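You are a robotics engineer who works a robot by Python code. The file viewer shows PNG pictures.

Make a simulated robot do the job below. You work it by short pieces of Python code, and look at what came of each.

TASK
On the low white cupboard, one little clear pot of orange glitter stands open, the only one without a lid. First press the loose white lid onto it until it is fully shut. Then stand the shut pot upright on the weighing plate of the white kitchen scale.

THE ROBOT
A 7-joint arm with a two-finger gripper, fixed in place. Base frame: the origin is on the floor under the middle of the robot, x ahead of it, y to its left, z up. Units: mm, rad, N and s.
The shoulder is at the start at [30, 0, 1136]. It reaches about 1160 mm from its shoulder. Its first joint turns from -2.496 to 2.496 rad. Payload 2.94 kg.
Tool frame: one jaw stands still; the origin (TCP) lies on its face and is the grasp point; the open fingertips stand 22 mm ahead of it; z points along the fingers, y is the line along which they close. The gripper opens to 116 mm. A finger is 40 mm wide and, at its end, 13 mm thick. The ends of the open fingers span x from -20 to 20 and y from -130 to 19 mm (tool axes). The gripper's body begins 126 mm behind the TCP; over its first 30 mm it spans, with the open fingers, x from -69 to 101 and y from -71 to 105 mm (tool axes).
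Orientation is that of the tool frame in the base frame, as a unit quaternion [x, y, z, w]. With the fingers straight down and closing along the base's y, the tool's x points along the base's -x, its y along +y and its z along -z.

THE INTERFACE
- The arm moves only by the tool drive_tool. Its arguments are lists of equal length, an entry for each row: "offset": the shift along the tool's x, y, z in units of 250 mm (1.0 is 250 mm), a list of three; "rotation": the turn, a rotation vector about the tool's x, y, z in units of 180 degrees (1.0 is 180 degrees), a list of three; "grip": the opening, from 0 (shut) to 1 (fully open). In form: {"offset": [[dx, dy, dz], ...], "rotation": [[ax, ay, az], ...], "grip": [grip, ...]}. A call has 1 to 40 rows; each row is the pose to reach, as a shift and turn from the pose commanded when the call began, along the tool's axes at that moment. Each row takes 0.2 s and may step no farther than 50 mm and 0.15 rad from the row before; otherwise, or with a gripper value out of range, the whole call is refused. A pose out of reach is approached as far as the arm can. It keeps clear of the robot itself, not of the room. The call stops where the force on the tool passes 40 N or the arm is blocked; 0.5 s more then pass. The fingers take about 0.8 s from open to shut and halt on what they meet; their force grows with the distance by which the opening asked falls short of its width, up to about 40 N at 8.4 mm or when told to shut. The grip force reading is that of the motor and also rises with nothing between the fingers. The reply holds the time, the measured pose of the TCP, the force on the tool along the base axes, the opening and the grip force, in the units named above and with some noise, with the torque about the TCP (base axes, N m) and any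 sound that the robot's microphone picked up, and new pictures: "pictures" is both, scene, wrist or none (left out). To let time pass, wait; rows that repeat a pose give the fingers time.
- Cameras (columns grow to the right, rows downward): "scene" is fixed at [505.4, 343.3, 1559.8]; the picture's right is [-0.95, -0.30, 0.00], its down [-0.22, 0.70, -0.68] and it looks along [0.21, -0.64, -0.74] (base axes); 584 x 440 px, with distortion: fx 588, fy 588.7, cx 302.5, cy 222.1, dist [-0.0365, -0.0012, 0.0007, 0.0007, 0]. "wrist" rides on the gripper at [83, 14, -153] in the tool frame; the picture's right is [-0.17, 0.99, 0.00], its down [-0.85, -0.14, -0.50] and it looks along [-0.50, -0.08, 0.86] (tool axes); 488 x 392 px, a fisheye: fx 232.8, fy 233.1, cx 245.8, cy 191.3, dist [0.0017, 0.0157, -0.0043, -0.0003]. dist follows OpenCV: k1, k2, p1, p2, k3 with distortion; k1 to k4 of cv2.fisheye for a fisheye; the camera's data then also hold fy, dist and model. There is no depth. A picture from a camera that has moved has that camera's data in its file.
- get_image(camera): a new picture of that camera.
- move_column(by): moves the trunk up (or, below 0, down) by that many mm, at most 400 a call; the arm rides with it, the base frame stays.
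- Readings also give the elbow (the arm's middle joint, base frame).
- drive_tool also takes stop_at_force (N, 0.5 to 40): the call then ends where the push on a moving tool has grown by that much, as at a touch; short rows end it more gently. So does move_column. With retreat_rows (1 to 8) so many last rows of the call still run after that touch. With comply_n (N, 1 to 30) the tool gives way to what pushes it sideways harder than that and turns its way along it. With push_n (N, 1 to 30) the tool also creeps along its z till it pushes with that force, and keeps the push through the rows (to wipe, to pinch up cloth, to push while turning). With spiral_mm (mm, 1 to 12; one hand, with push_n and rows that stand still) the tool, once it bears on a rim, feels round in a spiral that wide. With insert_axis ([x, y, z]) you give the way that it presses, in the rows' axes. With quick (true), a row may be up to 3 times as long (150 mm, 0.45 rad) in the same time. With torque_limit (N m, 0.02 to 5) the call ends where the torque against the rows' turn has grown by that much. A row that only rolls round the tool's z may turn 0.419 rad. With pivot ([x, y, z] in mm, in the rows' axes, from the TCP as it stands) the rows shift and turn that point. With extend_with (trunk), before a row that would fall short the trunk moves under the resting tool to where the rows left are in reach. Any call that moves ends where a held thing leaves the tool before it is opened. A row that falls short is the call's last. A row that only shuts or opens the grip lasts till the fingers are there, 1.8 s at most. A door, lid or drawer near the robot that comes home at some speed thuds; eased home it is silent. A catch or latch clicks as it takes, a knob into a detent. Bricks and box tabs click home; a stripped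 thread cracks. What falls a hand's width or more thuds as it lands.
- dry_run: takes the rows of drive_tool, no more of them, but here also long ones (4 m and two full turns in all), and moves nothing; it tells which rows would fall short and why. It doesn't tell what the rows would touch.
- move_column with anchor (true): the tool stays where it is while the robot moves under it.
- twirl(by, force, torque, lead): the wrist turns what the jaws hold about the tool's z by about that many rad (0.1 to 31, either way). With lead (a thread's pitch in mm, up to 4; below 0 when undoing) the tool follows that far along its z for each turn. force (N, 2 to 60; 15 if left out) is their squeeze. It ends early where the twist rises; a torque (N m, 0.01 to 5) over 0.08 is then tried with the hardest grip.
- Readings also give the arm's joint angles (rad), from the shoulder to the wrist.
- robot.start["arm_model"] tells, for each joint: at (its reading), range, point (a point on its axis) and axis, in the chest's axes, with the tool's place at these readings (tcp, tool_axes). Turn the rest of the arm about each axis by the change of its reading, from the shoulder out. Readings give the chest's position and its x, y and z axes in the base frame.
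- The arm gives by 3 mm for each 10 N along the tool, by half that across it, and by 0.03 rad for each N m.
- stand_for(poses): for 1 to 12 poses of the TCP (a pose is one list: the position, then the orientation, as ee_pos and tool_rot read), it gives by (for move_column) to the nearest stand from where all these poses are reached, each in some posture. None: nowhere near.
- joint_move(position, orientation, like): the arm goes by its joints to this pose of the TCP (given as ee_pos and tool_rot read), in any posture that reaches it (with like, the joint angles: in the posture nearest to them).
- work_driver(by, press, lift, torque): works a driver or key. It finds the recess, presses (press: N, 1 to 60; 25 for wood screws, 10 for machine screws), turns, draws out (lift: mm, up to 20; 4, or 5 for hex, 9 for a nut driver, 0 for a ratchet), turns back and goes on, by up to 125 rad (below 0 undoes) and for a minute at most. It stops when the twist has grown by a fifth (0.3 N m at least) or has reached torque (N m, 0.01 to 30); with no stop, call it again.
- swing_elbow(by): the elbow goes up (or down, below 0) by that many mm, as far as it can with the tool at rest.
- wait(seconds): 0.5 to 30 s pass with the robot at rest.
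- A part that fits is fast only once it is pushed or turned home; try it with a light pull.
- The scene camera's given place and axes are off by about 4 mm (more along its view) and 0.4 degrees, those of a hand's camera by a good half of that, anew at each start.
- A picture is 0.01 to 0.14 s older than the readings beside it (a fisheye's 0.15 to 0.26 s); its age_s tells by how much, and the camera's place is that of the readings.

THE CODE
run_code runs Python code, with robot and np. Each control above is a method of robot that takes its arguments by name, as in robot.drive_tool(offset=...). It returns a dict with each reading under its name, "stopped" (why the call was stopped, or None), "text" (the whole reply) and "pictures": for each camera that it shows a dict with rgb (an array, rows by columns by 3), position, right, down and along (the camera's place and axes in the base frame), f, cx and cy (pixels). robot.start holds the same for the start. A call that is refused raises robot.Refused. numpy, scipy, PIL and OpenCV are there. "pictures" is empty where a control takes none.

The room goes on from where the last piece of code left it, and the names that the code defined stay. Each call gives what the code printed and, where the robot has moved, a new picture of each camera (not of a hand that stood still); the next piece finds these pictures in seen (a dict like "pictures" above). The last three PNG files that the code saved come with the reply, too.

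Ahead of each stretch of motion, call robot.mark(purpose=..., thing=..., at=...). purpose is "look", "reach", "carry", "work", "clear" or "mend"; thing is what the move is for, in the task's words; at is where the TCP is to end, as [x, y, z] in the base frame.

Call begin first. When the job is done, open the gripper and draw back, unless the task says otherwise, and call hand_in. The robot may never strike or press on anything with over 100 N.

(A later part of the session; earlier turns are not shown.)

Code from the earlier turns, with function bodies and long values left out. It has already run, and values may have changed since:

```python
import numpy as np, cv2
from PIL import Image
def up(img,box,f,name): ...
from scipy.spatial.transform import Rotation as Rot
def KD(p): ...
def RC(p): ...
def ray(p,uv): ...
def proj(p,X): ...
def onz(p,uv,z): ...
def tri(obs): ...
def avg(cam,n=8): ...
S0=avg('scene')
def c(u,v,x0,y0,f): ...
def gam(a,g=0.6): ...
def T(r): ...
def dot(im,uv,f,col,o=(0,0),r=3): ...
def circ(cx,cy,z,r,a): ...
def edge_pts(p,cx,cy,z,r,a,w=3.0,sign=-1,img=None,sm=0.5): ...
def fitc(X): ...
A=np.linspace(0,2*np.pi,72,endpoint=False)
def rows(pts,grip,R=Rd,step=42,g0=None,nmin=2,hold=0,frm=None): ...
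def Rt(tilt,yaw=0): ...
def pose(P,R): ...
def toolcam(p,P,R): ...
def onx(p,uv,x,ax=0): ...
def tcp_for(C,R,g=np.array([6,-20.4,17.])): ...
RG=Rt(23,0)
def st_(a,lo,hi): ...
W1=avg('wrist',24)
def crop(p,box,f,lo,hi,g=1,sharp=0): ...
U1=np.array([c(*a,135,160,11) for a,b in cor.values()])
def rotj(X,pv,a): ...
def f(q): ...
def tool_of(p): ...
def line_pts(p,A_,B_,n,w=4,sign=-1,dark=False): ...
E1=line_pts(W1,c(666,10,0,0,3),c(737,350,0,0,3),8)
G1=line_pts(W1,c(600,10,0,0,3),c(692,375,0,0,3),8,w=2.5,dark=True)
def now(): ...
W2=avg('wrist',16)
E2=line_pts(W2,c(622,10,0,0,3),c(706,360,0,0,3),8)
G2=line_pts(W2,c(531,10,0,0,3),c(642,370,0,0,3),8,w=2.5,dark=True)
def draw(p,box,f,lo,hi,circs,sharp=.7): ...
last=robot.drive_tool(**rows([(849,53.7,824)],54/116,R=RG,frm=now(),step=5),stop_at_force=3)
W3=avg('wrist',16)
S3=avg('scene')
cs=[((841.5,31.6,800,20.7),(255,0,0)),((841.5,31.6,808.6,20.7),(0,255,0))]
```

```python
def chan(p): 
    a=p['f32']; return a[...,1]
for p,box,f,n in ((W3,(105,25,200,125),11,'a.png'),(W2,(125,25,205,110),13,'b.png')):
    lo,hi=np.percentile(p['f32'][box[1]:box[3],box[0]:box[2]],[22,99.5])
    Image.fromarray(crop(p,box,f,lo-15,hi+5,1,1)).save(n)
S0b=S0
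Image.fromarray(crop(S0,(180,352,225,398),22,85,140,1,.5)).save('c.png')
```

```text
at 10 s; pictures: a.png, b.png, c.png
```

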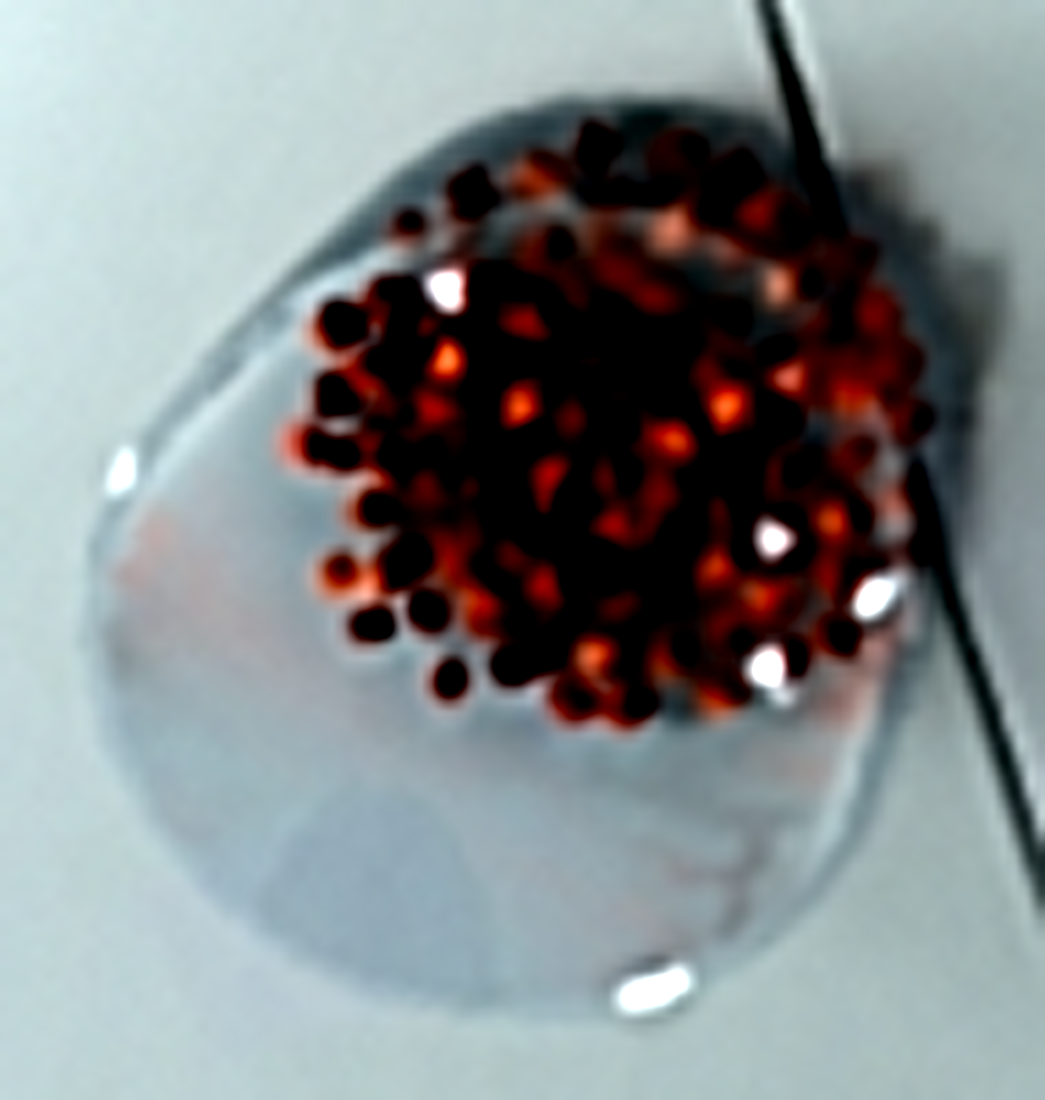

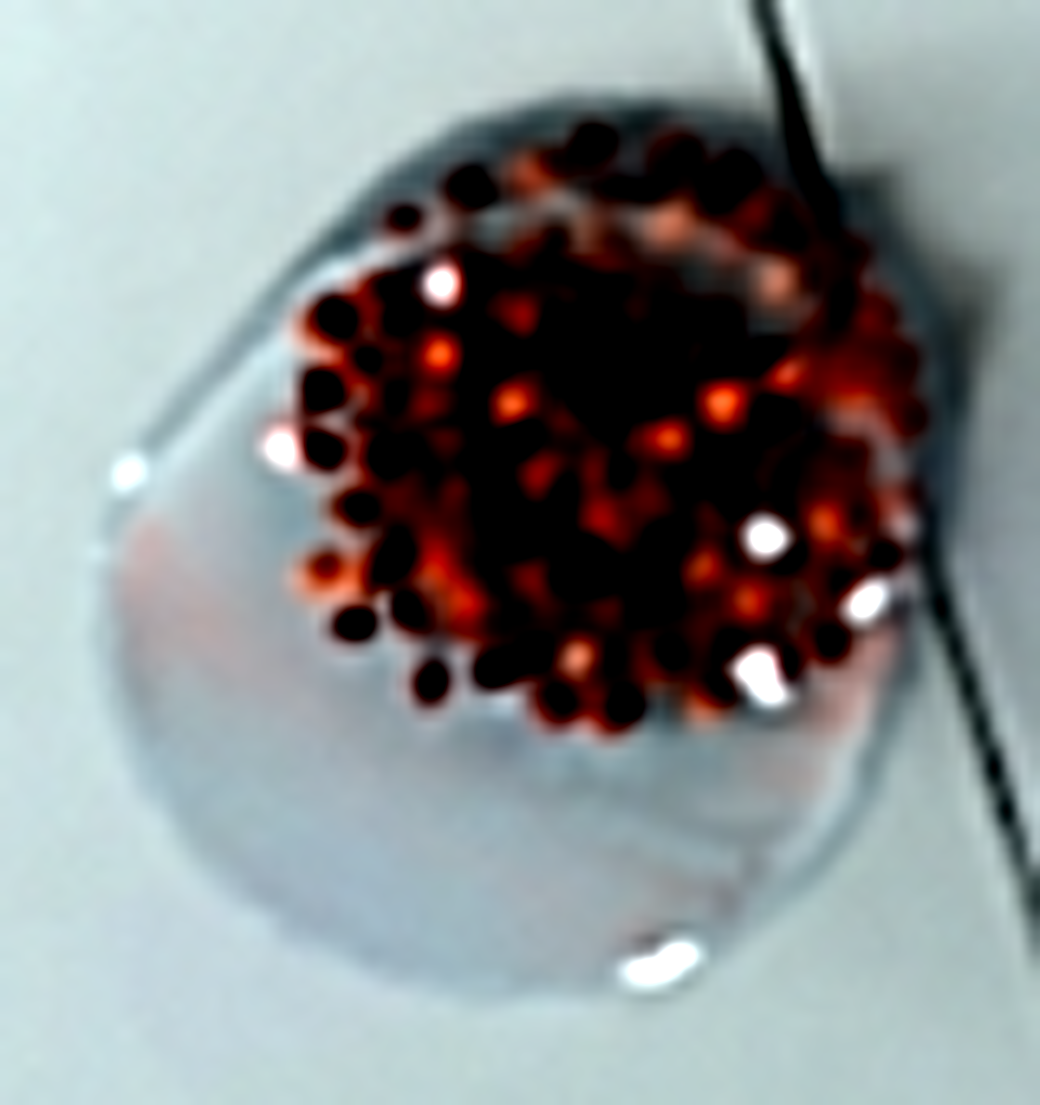

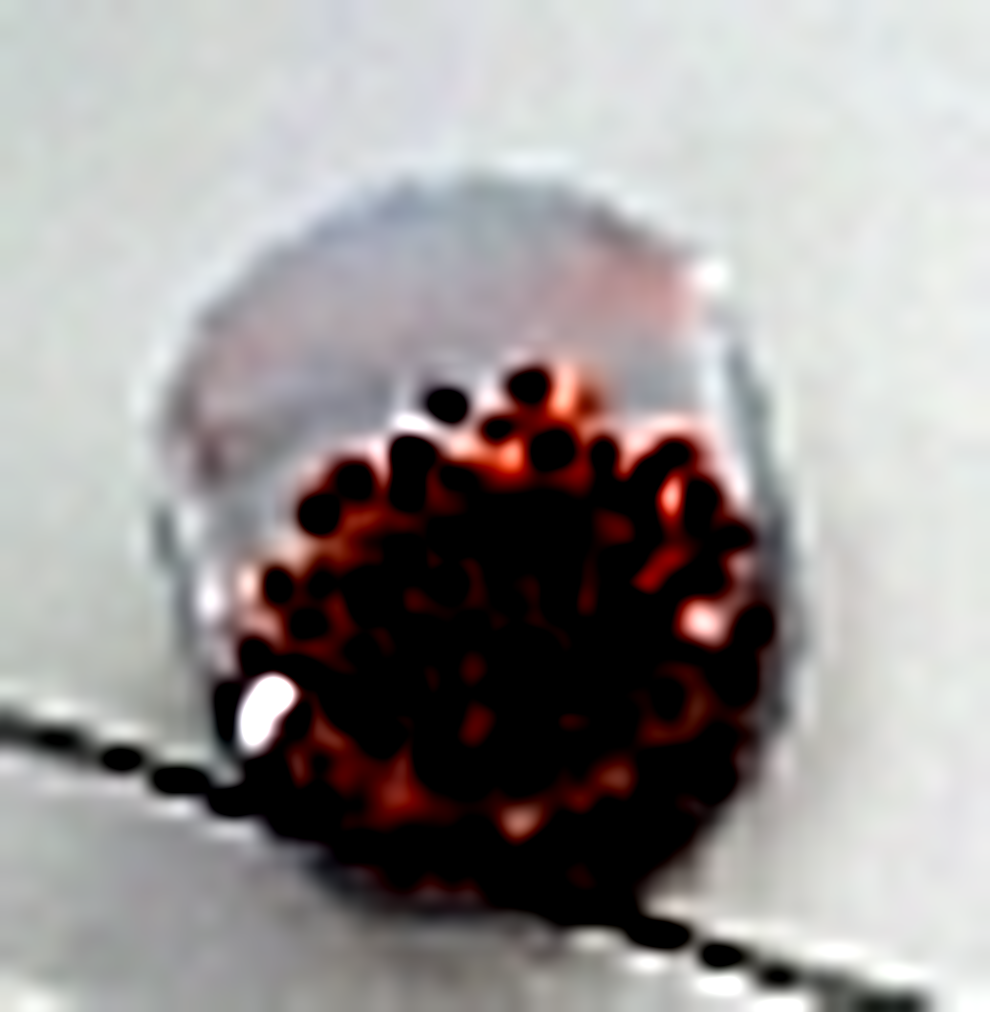

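```python
C=lambda L,x0,y0,f:np.array([c(u,v,x0,y0,f) for u,v in L])
rim={ '3':(W3,C([(88,560),(84,640),(103,755),(160,852),(260,945),(400,1005),(520,1022),(760,955),(845,865),(897,755),(195,380),(290,285)],105,25,11)),
 '2':(W2,C([(100,590),(103,680),(135,790),(200,875),(300,945),(420,990),(520,1003),(770,925),(850,835),(895,740),(190,395)],125,25,13)),
 '1':(W1,C([(128,400),(138,460),(175,520),(240,560),(320,578),(460,528),(498,470),(138,335)],165,45,9)),
 's':(S0,C([(160,410),(198,315),(270,240),(380,185),(480,172),(580,195),(660,237),(745,350),(152,500)],180,352,22))}
foot={'3':C([(440,142),(510,108),(590,93),(680,98),(750,115),(925,265),(968,380),(965,470)],105,25,11),
 '2':C([(440,138),(510,108),(590,92),(680,100),(750,118),(925,275),(962,380),(957,480)],125,25,13),
 '1':C([(215,175),(270,142),(340,128),(410,140),(500,215),(520,280)],165,45,9),
 's':C([(320,890),(430,925),(720,830),(785,720),(802,620)],180,352,22)}
for k,(p,uv) in rim.items():
    for z in (826,829,832): print(k,'rim',z,np.round(fitc(onz(p,uv,z))[0],2),round(fitc(onz(p,uv,z))[1],2))
    for z in (800,803): print(k,'foot',z,np.round(fitc(onz(p,foot[k],z))[0],2))
lid3=C([(532,880),(545,925),(580,965),(640,992),(710,997),(780,985),(835,945),(852,895),(830,840),(780,800),(700,782),(620,793),(560,828)],100,20,6)
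for z in (808.6,811): print(fitc(onz(W3,lid3,z)))
E3=line_pts(W3,c(645,10,100,20,6),c(812,740,100,20,6),8)
G3=line_pts(W3,c(545,350,100,20,6),c(668,720,100,20,6),8,w=2.5,dark=True)
print(onz(W3,E3,800)[:,1],onz(W3,G3,800)[:,1])
```

```text
3 rim 826 [754.55  17.03  19.81] 0.3
3 rim 829 [753.33  18.41  19.25] 0.29
3 rim 832 [752.11  19.79  18.69] 0.28
3 foot 800 [753.03  18.35  18.75]
3 foot 803 [752.09  19.43  18.32]
2 rim 826 [754.65  18.84  19.24] 0.17
2 rim 829 [753.55  19.96  18.8 ] 0.16
2 rim 832 [752.46  21.09  18.36] 0.16
2 foot 800 [752.98  20.03  18.59]
2 foot 803 [752.1   20.95  18.24]
1 rim 826 [754.91  20.03  18.75] 0.24
1 rim 829 [753.43  20.72  18.45] 0.24
1 rim 832 [751.96  21.42  18.14] 0.23
1 foot 800 [753.38  20.58  18.86]
1 foot 803 [752.11  21.18  18.59]
s rim 826 [760.77   9.54  18.6 ] 0.26
s rim 829 [759.72  10.91  18.52] 0.26
s rim 832 [758.68  12.27  18.45] 0.26
s foot 800 [759.7   10.87  18.88]
s foot 803 [758.69  12.18  18.81]
(array([841.54204757,  30.26270852,  20.76973091]), np.float64(0.2402695964186091))
(array([839.00293558,  30.95276217,  20.36344863]), np.float64(0.2355168495710385))
[50.37606756 50.38736758 50.34778653 50.36895844 50.27283161 50.30288537
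 50.34209651 50.16843729] [32.5034052  32.63922699 32.60871985 32.56485013 32.5492458  32.52035116
 32.61354196 32.46441921]
at 10 s; pictures: none, as the robot has not moved
```

```python
def lin(Pt,grip,step,R=RG,frm=None,hold=0):
    P,Rc=now() if frm is None else frm
    d=np.array(Pt,float)-P;N=max(1,int(np.ceil(np.linalg.norm(d)/step)));u=np.r_[np.arange(1,N+1)/N,np.ones(hold)]
    rv=Rot.from_matrix(Rc.T@R).as_rotvec() if R is not None else np.zeros(3)
    return dict(offset=((u[:,None]*d)@Rc/250).tolist(),rotation=(u[:,None]*rv/np.pi).tolist(),grip=[float(grip)]*len(u))
last=robot.drive_tool(**lin((850.3,51.2,808),54/116,1.1,R=None),stop_at_force=2);print(last['text'])
W4=avg('wrist',16);S4=avg('scene');print(tool_of(W4)[0],Rot.from_matrix(tool_of(W4)[1]@RG.T).as_rotvec())
cs=[((841.5,30.3,800,20.7),(255,0,0)),((841.5,30.3,808.6,20.7),(0,255,0))]
Image.fromarray(draw(W4,(140,120,290,240),8,20,190,cs)).save('a.png')
Image.fromarray(crop(S4,(80,320,230,430),7,10,170,.7)).save('b.png')
```

```text
time: 10.9
ee_pos: [849.0, 51.8, 822.9]
tool_rot: [-0.003, 0.98, 0.001, 0.2]
wrist_force: [0.6, -0.8, 0.1]
wrist_torque: [0.01, 0.02, -0.03]
grip_width: 55.1
grasp_force: 0.0
joint angles: [0.033, 0.588, -0.073, 0.045, -0.093, 0.265, 0.148]
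elbow: [527.0, 28.5, 1208.5]
joints allow a turn about the tool's z of: [2.967, -3.142]
trunk travel left (down, up): [-314.0, 176.0]
chest position: [3.1, 0.2, 1219.4]
chest axes: [[1.0, 0.0, -0.0027], [0.0, 1.0, -0.0002], [0.0027, 0.0002, 1.0]]
stopped in row 4: the force on the tool changed by as much as was asked; the commanded pose now lies on the row's line, as far along as the tool got
[849.16574942  53.59227953 821.3163396 ] [-7.08282747e-05 -4.55714441e-03  6.59412010e-03]
at 11 s; pictures: scene, wrist, a.png, b.png
```

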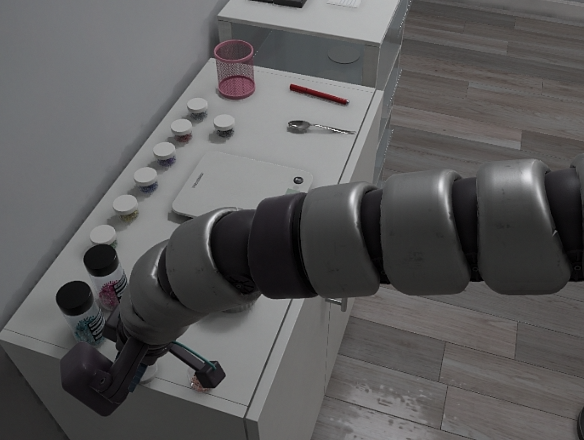

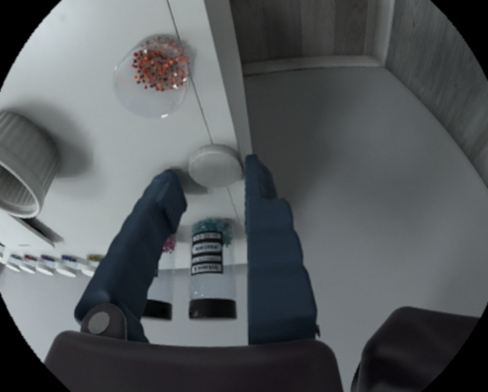

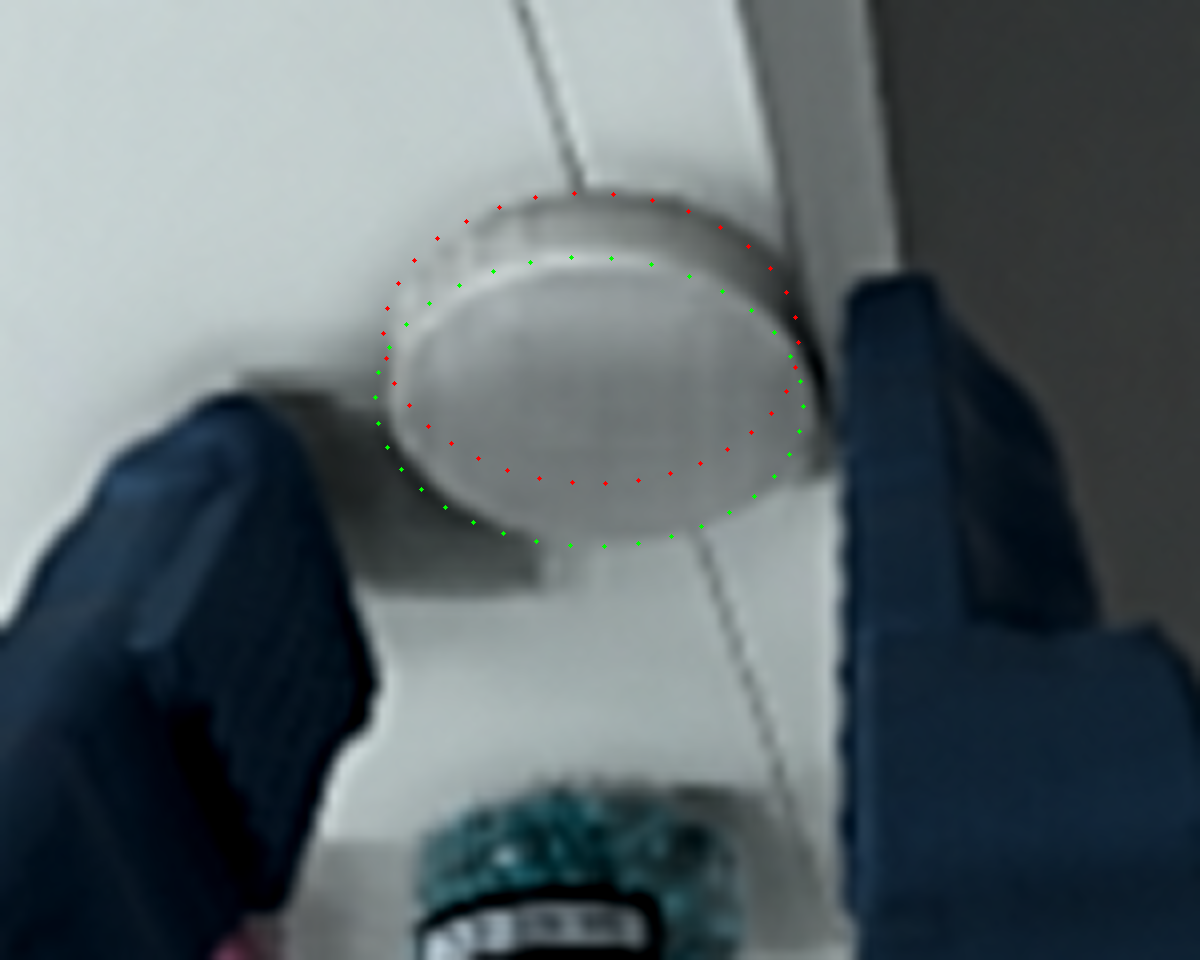

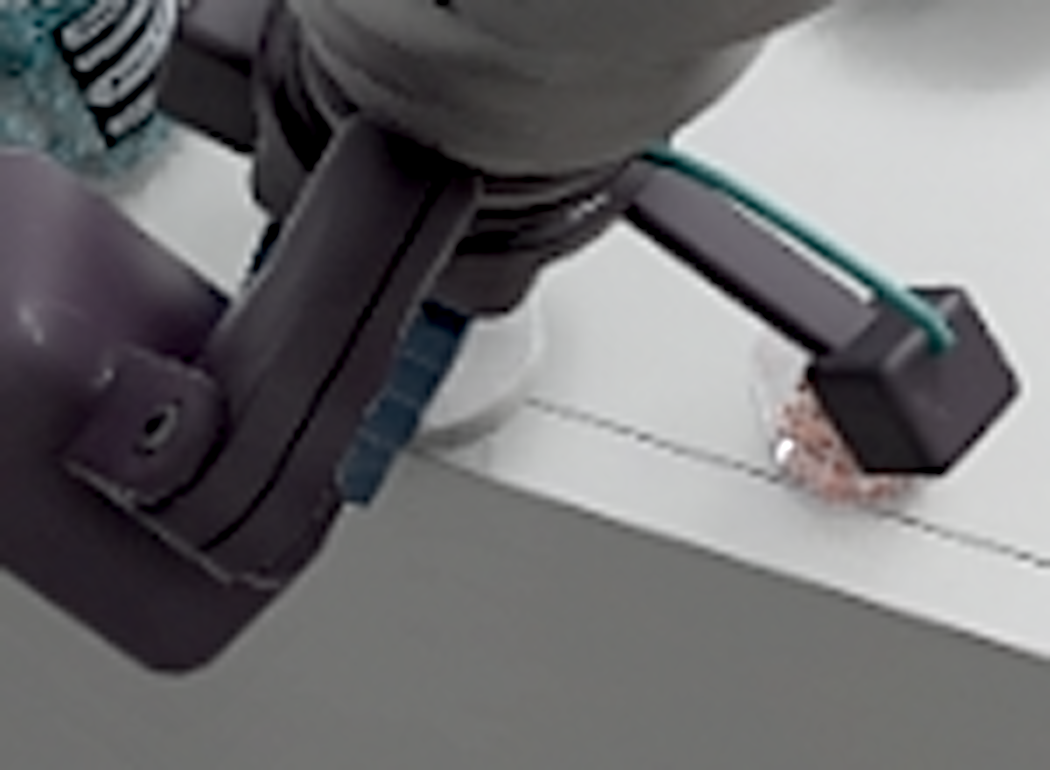

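```python
sh=onz(W4,C([(540,592),(540,550),(375,597),(240,372),(385,380)],140,120,8),800);print(sh.round(1))
for z in (812,816,820,824): print(z,onz(W4,U1[4],z).round(1))
for z in (800,804,808,812): print(z,onz(W4,U1[0],z).round(1),onz(W4,U1[7],z).round(1))
# top-down rectified views
def top(p,z,x0,x1,y0,y1,f,lo,hi):
    xs=np.arange(x1,x0,-1/f);ys=np.arange(y1,y0,-1/f)
    X,Y=np.meshgrid(xs,ys,indexing='ij');uv=proj(p,np.c_[X.ravel(),Y.ravel(),np.full(X.size,z)]).astype(np.float32).reshape(*X.shape,2)
    return st_(cv2.remap(p['f32'].astype(np.float32),uv[...,0],uv[...,1],cv2.INTER_CUBIC),lo,hi)
Image.fromarray(top(S0,800,660,1080,-460,60,2.5,40,150)).save('a.png')
Image.fromarray(top(W4,800,700,920,-160,80,4,40,190)).save('b.png')
```

```text
[[879.3  14.4 800. ]
 [871.7  16.6 800. ]
 [875.7  -4.8 800. ]
 [836.1  -5.5 800. ]
 [840.9   8.8 800. ]]
812 [876.2  -3.8 812. ]
816 [870.6  -1.4 816. ]
820 [865.   1. 820.]
824 [859.4   3.4 824. ]
800 [839.2  -7.2 800. ] [846.5  -3.6 800. ]
804 [835.3  -4.9 804. ] [842.4  -1.4 804. ]
808 [831.3  -2.6 808. ] [8.382e+02 7.000e-01 8.080e+02]
812 [ 8.274e+02 -3.000e-01  8.120e+02] [834.    2.9 812. ]
at 11 s; pictures: a.png, b.png
```

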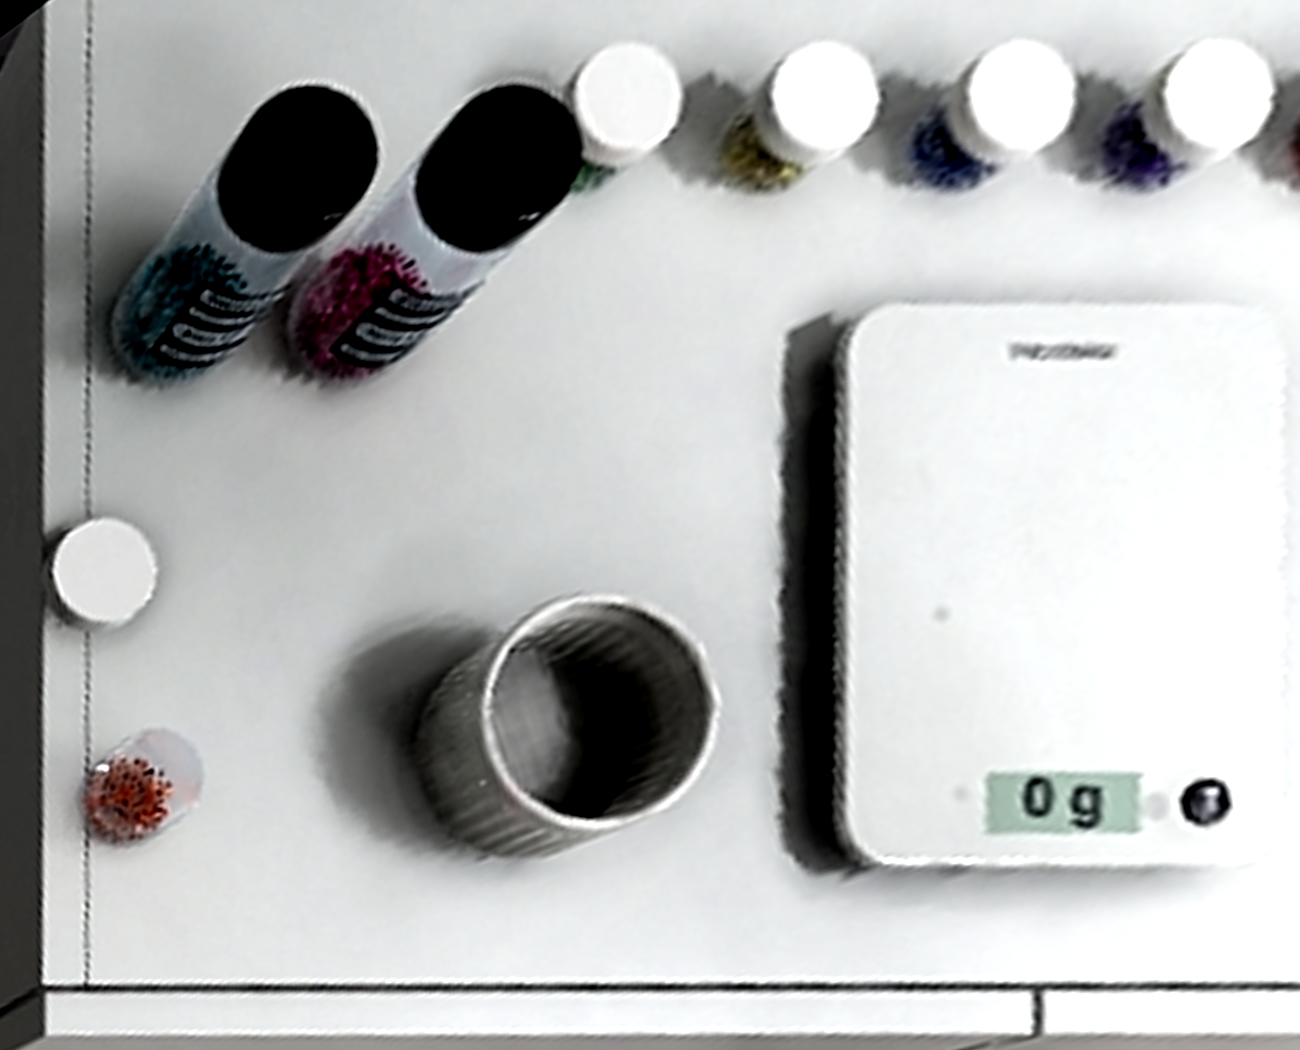

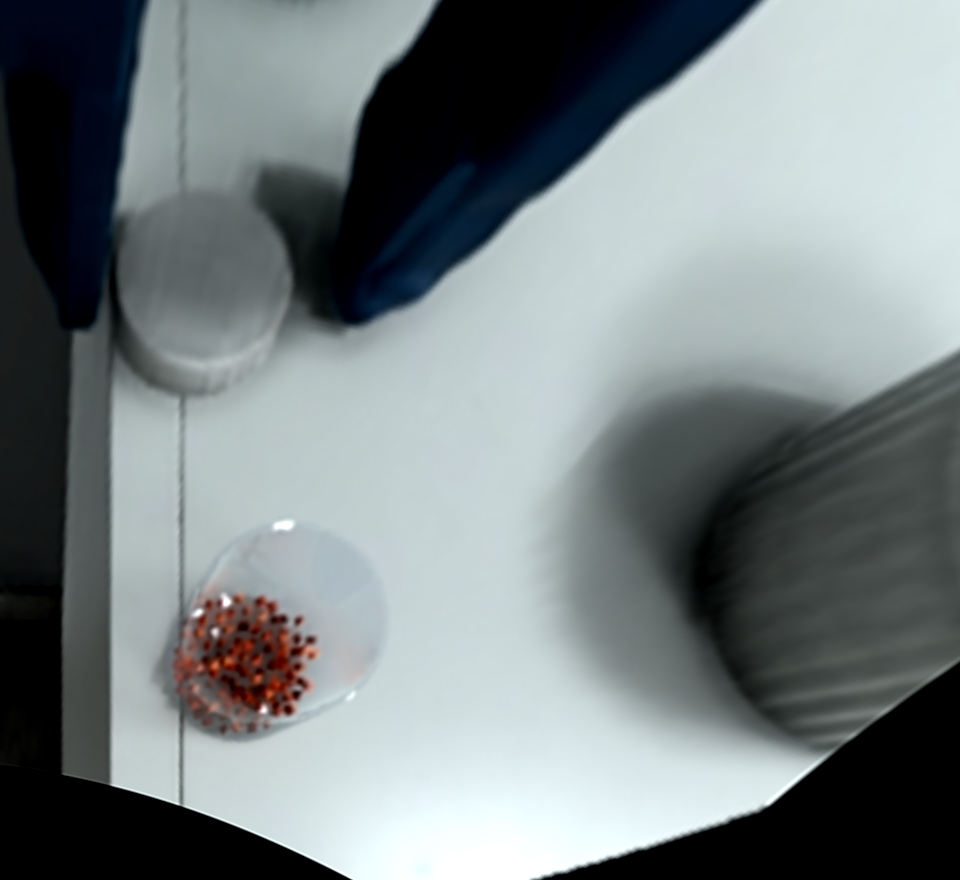

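```python
def rel(ds,grip,Rc=None,rots=None):
    Rc=RG if Rc is None else Rc
    ds=np.array(ds,float);g=np.broadcast_to(grip,(len(ds),))
    return dict(offset=(ds@Rc/250).tolist(),rotation=(np.zeros_like(ds) if rots is None else np.array(rots)@Rc/np.pi).tolist(),grip=[float(x) for x in g])
robot.mark(purpose='reach',thing='loose white lid',at=[844,52,821])
ds=[(-1.5,-.2,.5),(-3.5,-.5,.7),(-5,-.7,.4)]+[(-5.2,-.7,-.9*i) for i in range(1,8)]
last=robot.drive_tool(**rel(ds,54/116),stop_at_force=3);print(last['text'])
W5=avg('wrist',16);print(tool_of(W5)[0],Rot.from_matrix(tool_of(W5)[1]@RG.T).as_rotvec())
Image.fromarray(draw(W5,(140,120,290,240),8,20,190,cs)).save('a.png')
```

```text
time: 12.8
ee_pos: [842.7, 51.6, 822.2]
tool_rot: [-0.003, 0.98, 0.001, 0.2]
wrist_force: [-0.3, 0.6, 0.8]
wrist_torque: [0.0, 0.0, 0.03]
grip_width: 55.1
grasp_force: 0.0
joint angles: [0.035, 0.578, -0.075, 0.065, -0.094, 0.251, 0.157]
elbow: [525.1, 27.0, 1213.5]
joints allow a turn about the tool's z of: [2.967, -3.142]
trunk travel left (down, up): [-314.0, 176.0]
chest position: [3.0, 0.2, 1219.4]
chest axes: [[1.0, 0.0, -0.0026], [0.0, 1.0, -0.0002], [0.0026, 0.0002, 1.0]]
stopped in row 7: the force on the tool changed by as much as was asked; the commanded pose now lies on the row's line, as far along as the tool got
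[844.7223729   52.50567173 821.3841682 ] [-0.00113803 -0.00421532  0.00607317]
at 13 s; pictures: scene, wrist, a.png
```

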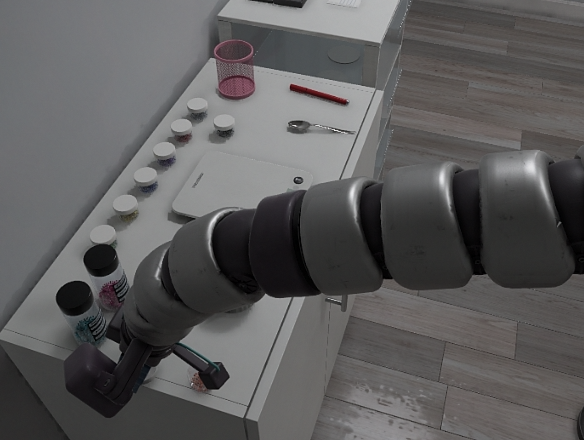

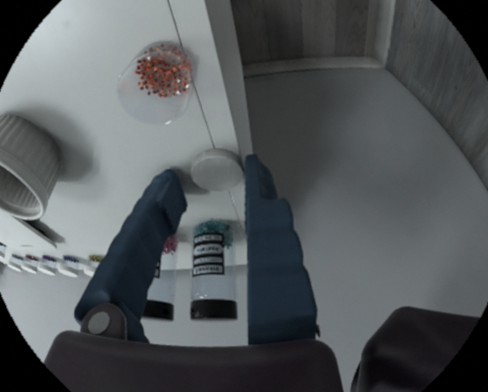

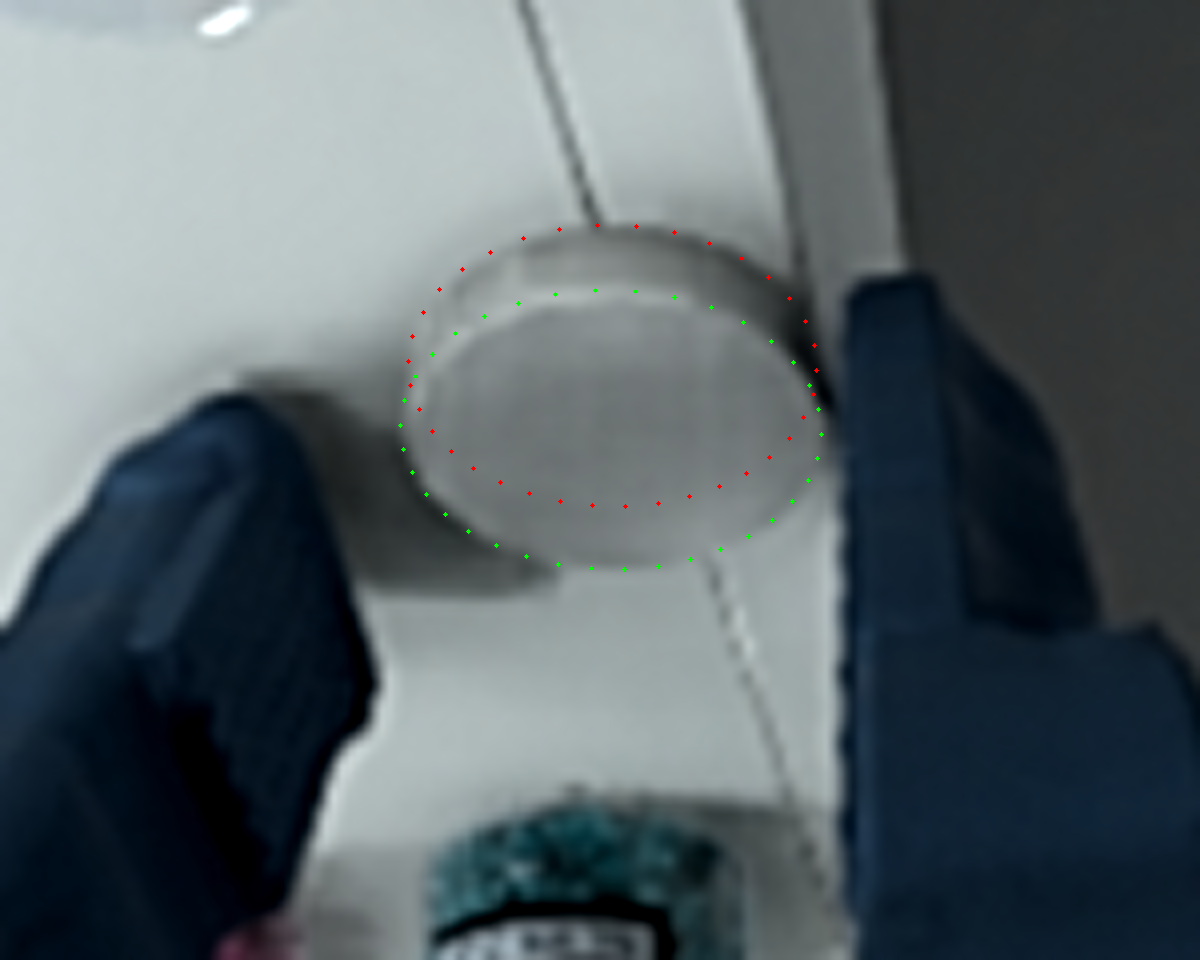

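```python
gs=np.array([50,46,42,38.5,35,35,35])/116
last=robot.drive_tool(**rel([(0,0,.4)]*len(gs),gs));print(last['text'])
W6=avg('wrist',16);S6=avg('scene');print(tool_of(W6)[0],Rot.from_matrix(tool_of(W6)[1]@RG.T).as_rotvec())
Image.fromarray(draw(W6,(140,120,290,240),8,20,190,[])).save('a.png')
Image.fromarray(crop(S6,(80,320,230,430),7,10,170,.7)).save('b.png')
```

```text
time: 14.8
ee_pos: [843.9, 51.0, 823.5]
tool_rot: [-0.003, 0.979, 0.001, 0.203]
wrist_force: [0.3, 0.8, -0.6]
mean force: [-0.03, -0.1, -0.17]
wrist_torque: [-0.02, 0.0, 0.0]
grip_width: 42.2
grasp_force: 39.3
joint angles: [0.037, 0.576, -0.075, 0.068, -0.093, 0.246, 0.157]
elbow: [524.0, 30.5, 1214.6]
joints allow a turn about the tool's z of: [2.967, -3.142]
trunk travel left (down, up): [-314.0, 176.0]
chest position: [3.0, 0.2, 1219.4]
chest axes: [[1.0, 0.0, -0.0027], [0.0, 1.0, -0.0002], [0.0027, 0.0002, 1.0]]
[844.85427611  52.30680877 822.83399601] [-0.00063672 -0.00828173  0.00567403]
at 15 s; pictures: scene, wrist, a.png, b.png
```

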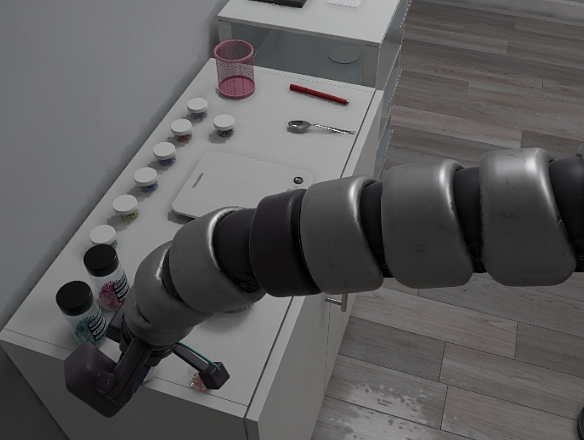

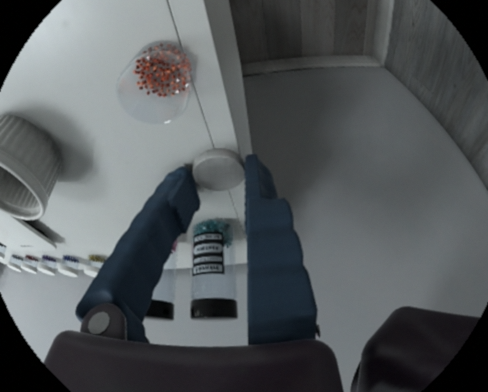

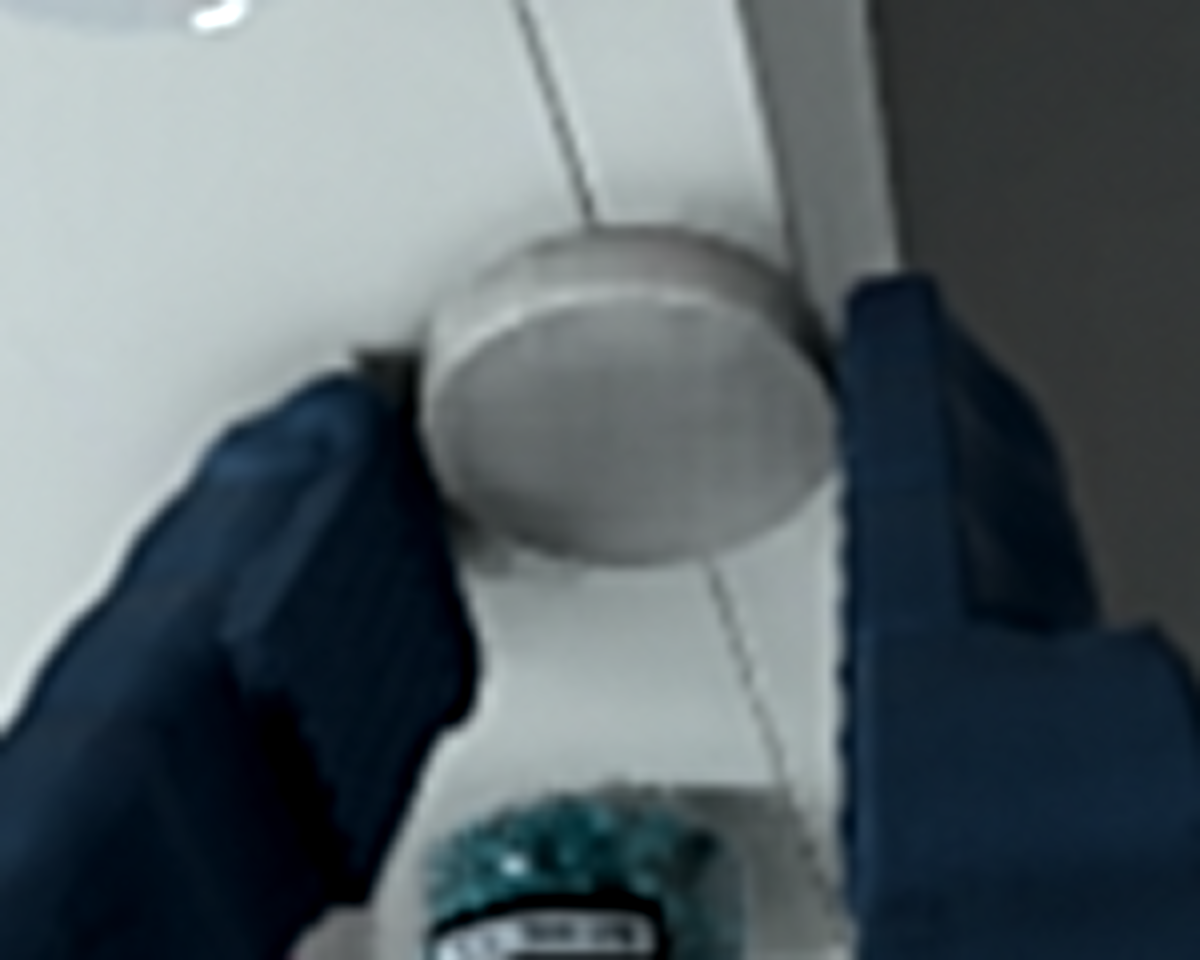

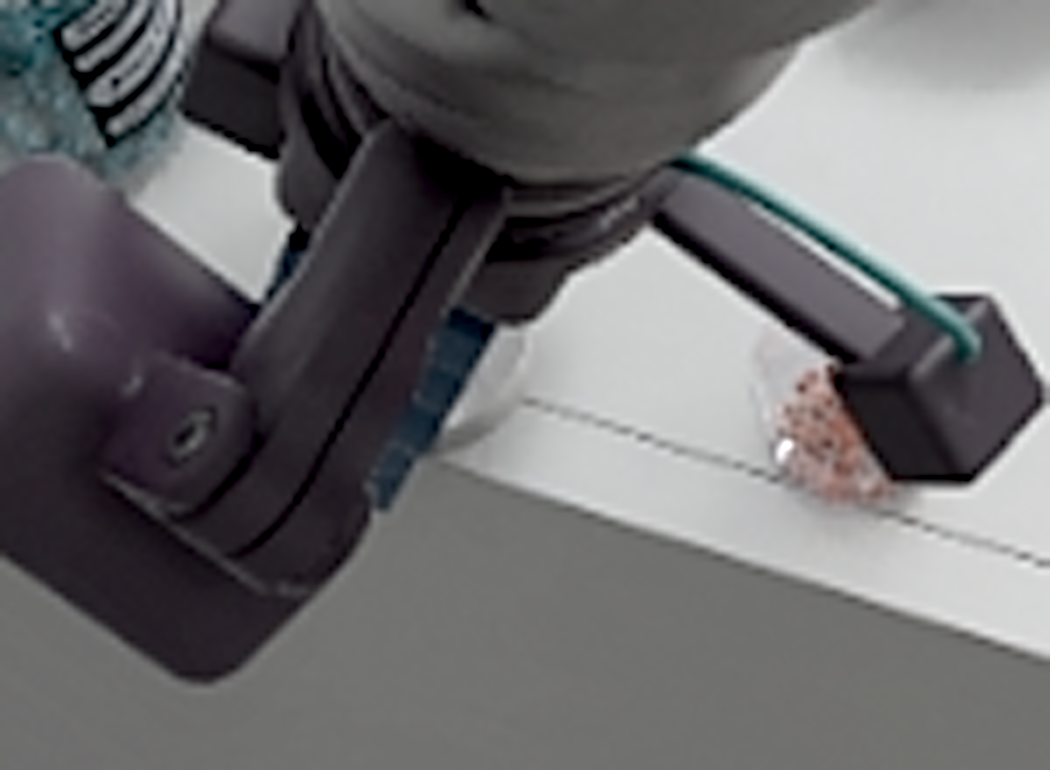

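```python
lid6=C([(428,425),(450,490),(500,535),(570,561),(640,567),(720,555),(790,523),(828,480),(825,390),(780,335),(710,300),(630,289),(540,303),(470,342)],140,120,8)
lf=fitc(onz(W6,lid6,808.6));print('lid',lf)
ft6=C([(545,238),(620,224),(700,231),(770,263),(815,312),(424,355)],140,120,8);print('lidfoot',fitc(onz(W6,ft6,800)))
def potfit(p,x,y,ar,af,zt=800,H=29.3,w=1.8):
    out=[]
    for z,a in ((zt+H,ar),(zt,af)):
        q=[x,y,19.]
        for it in range(2):
            uv,st=edge_pts(p,q[0],q[1],z,q[2],np.radians(a),w=w,sign=1,img=p['f32'][...,1])
            q,sd=fitc(onz(p,uv[st>0],z))
        out.append(q);print(z,q.round(2),round(sd,2),(st>0).sum())
    return out
pf=potfit(W6,753.5,19,np.arange(-125,50,6),np.r_[np.arange(165,232,5),np.arange(70,100,5)])
cs=[((*lf[0][:2],800,lf[0][2]),(255,0,0)),((*lf[0][:2],808.6,lf[0][2]),(0,255,0)),((*pf[0][:2],829.3,pf[0][2]),(0,255,0)),((*pf[0][:2],800,18.7),(255,0,0))]
Image.fromarray(draw(W6,(100,20,290,220),6,20,190,cs)).save('a.png')
dv=pf[0][:2]-lf[0][:2];print(dv)
```

```text
lid (array([843.74592769,  31.9434446 ,  20.78674299]), np.float64(0.2844251901004568))
lidfoot (array([843.26957017,  31.40459313,  20.87388488]), np.float64(0.1821250417042625))
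829.3 [753.24  19.34  19.15] 0.51 30
800 [753.98  18.99  19.28] 0.43 17
[-90.50112632 -12.60742871]
at 15 s; pictures: a.png
```

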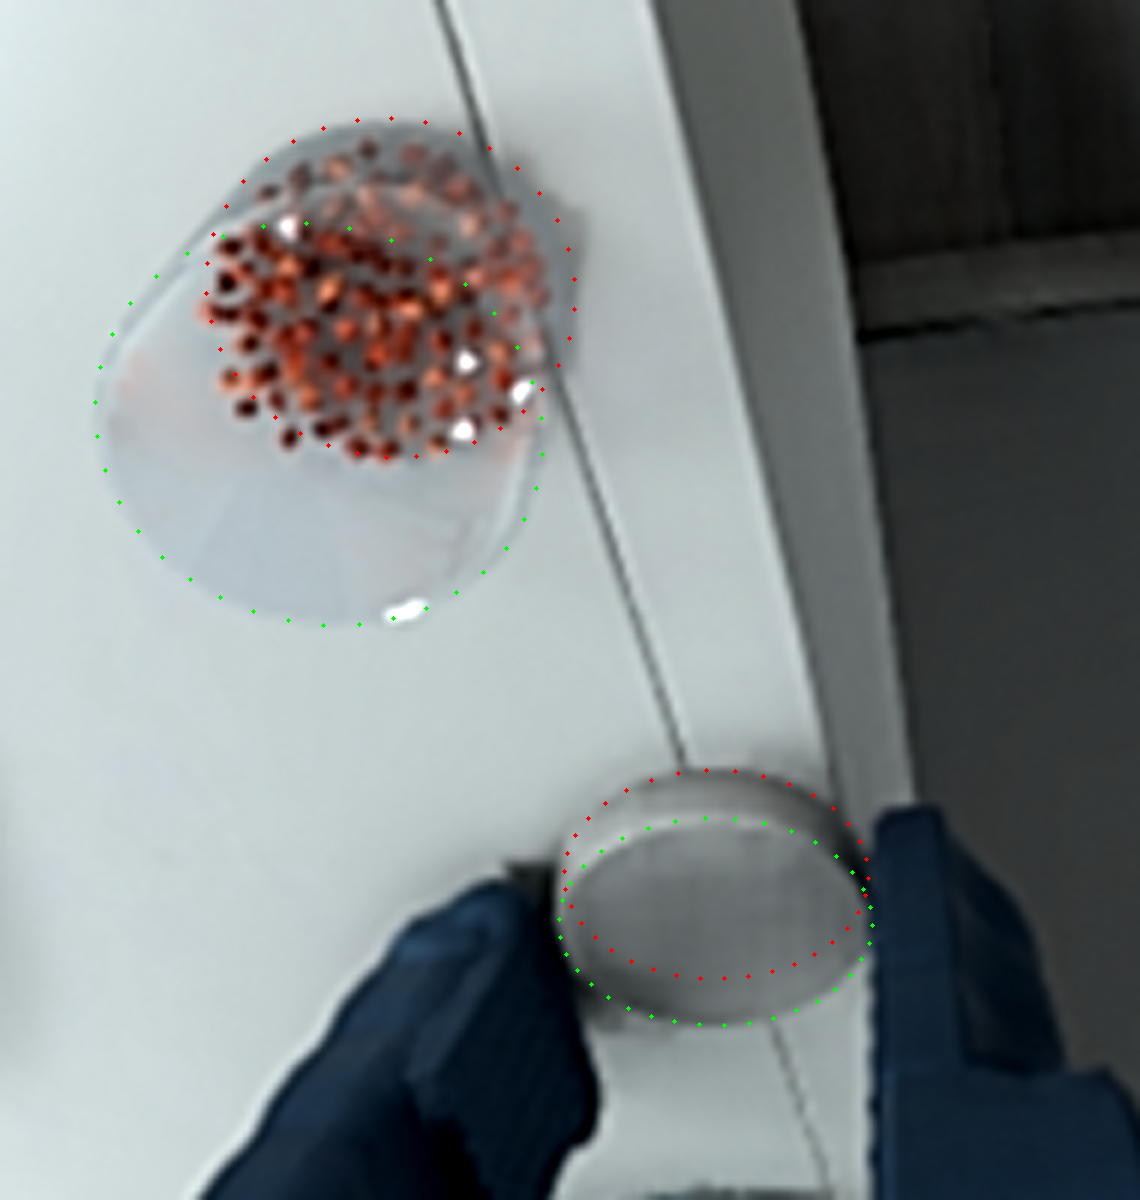

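```python
G=35/116
P6=np.array([844.3,52,822.5])
robot.mark(purpose='carry',thing='loose white lid',at=[755,39.5,852])
r=rows([P6+(0,.5,50),P6+(-55,-8,60),P6+(-89.5,-12.4,44)],G,R=None,frm=(P6,RG),step=20)
last=robot.drive_tool(**r);print(last['text'])
W7=avg('wrist',24);S7=avg('scene');print(tool_of(W7)[0],Rot.from_matrix(tool_of(W7)[1]@RG.T).as_rotvec())
cs=[((*pf[0][:2],829.3,18.9),(0,255,0)),((*pf[0][:2],800,18.7),(255,0,0))]
Image.fromarray(draw(W7,(160,90,280,210),9,20,190,cs)).save('a.png')
Image.fromarray(crop(S7,(130,320,280,430),7,10,170,.7)).save('b.png')
```

```text
time: 17.2
ee_pos: [754.6, 39.9, 866.4]
tool_rot: [-0.003, 0.98, -0.001, 0.2]
wrist_force: [-0.7, 0.1, -0.3]
wrist_torque: [-0.01, -0.01, -0.01]
grip_width: 42.2
grasp_force: 38.7
joint angles: [0.065, 0.429, -0.11, 0.286, -0.002, 0.099, 0.152]
elbow: [493.7, 29.1, 1325.7]
joints allow a turn about the tool's z of: [3.316, -3.491]
trunk travel left (down, up): [-314.0, 176.0]
chest position: [2.8, 0.2, 1219.4]
chest axes: [[1.0, 0.0, -0.0024], [0.0, 1.0, -0.0001], [0.0024, 0.0001, 1.0]]
[754.3675427   38.01121488 865.69978374] [-0.00304817 -0.00267348  0.00690031]
at 17 s; pictures: scene, wrist, a.png, b.png
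```

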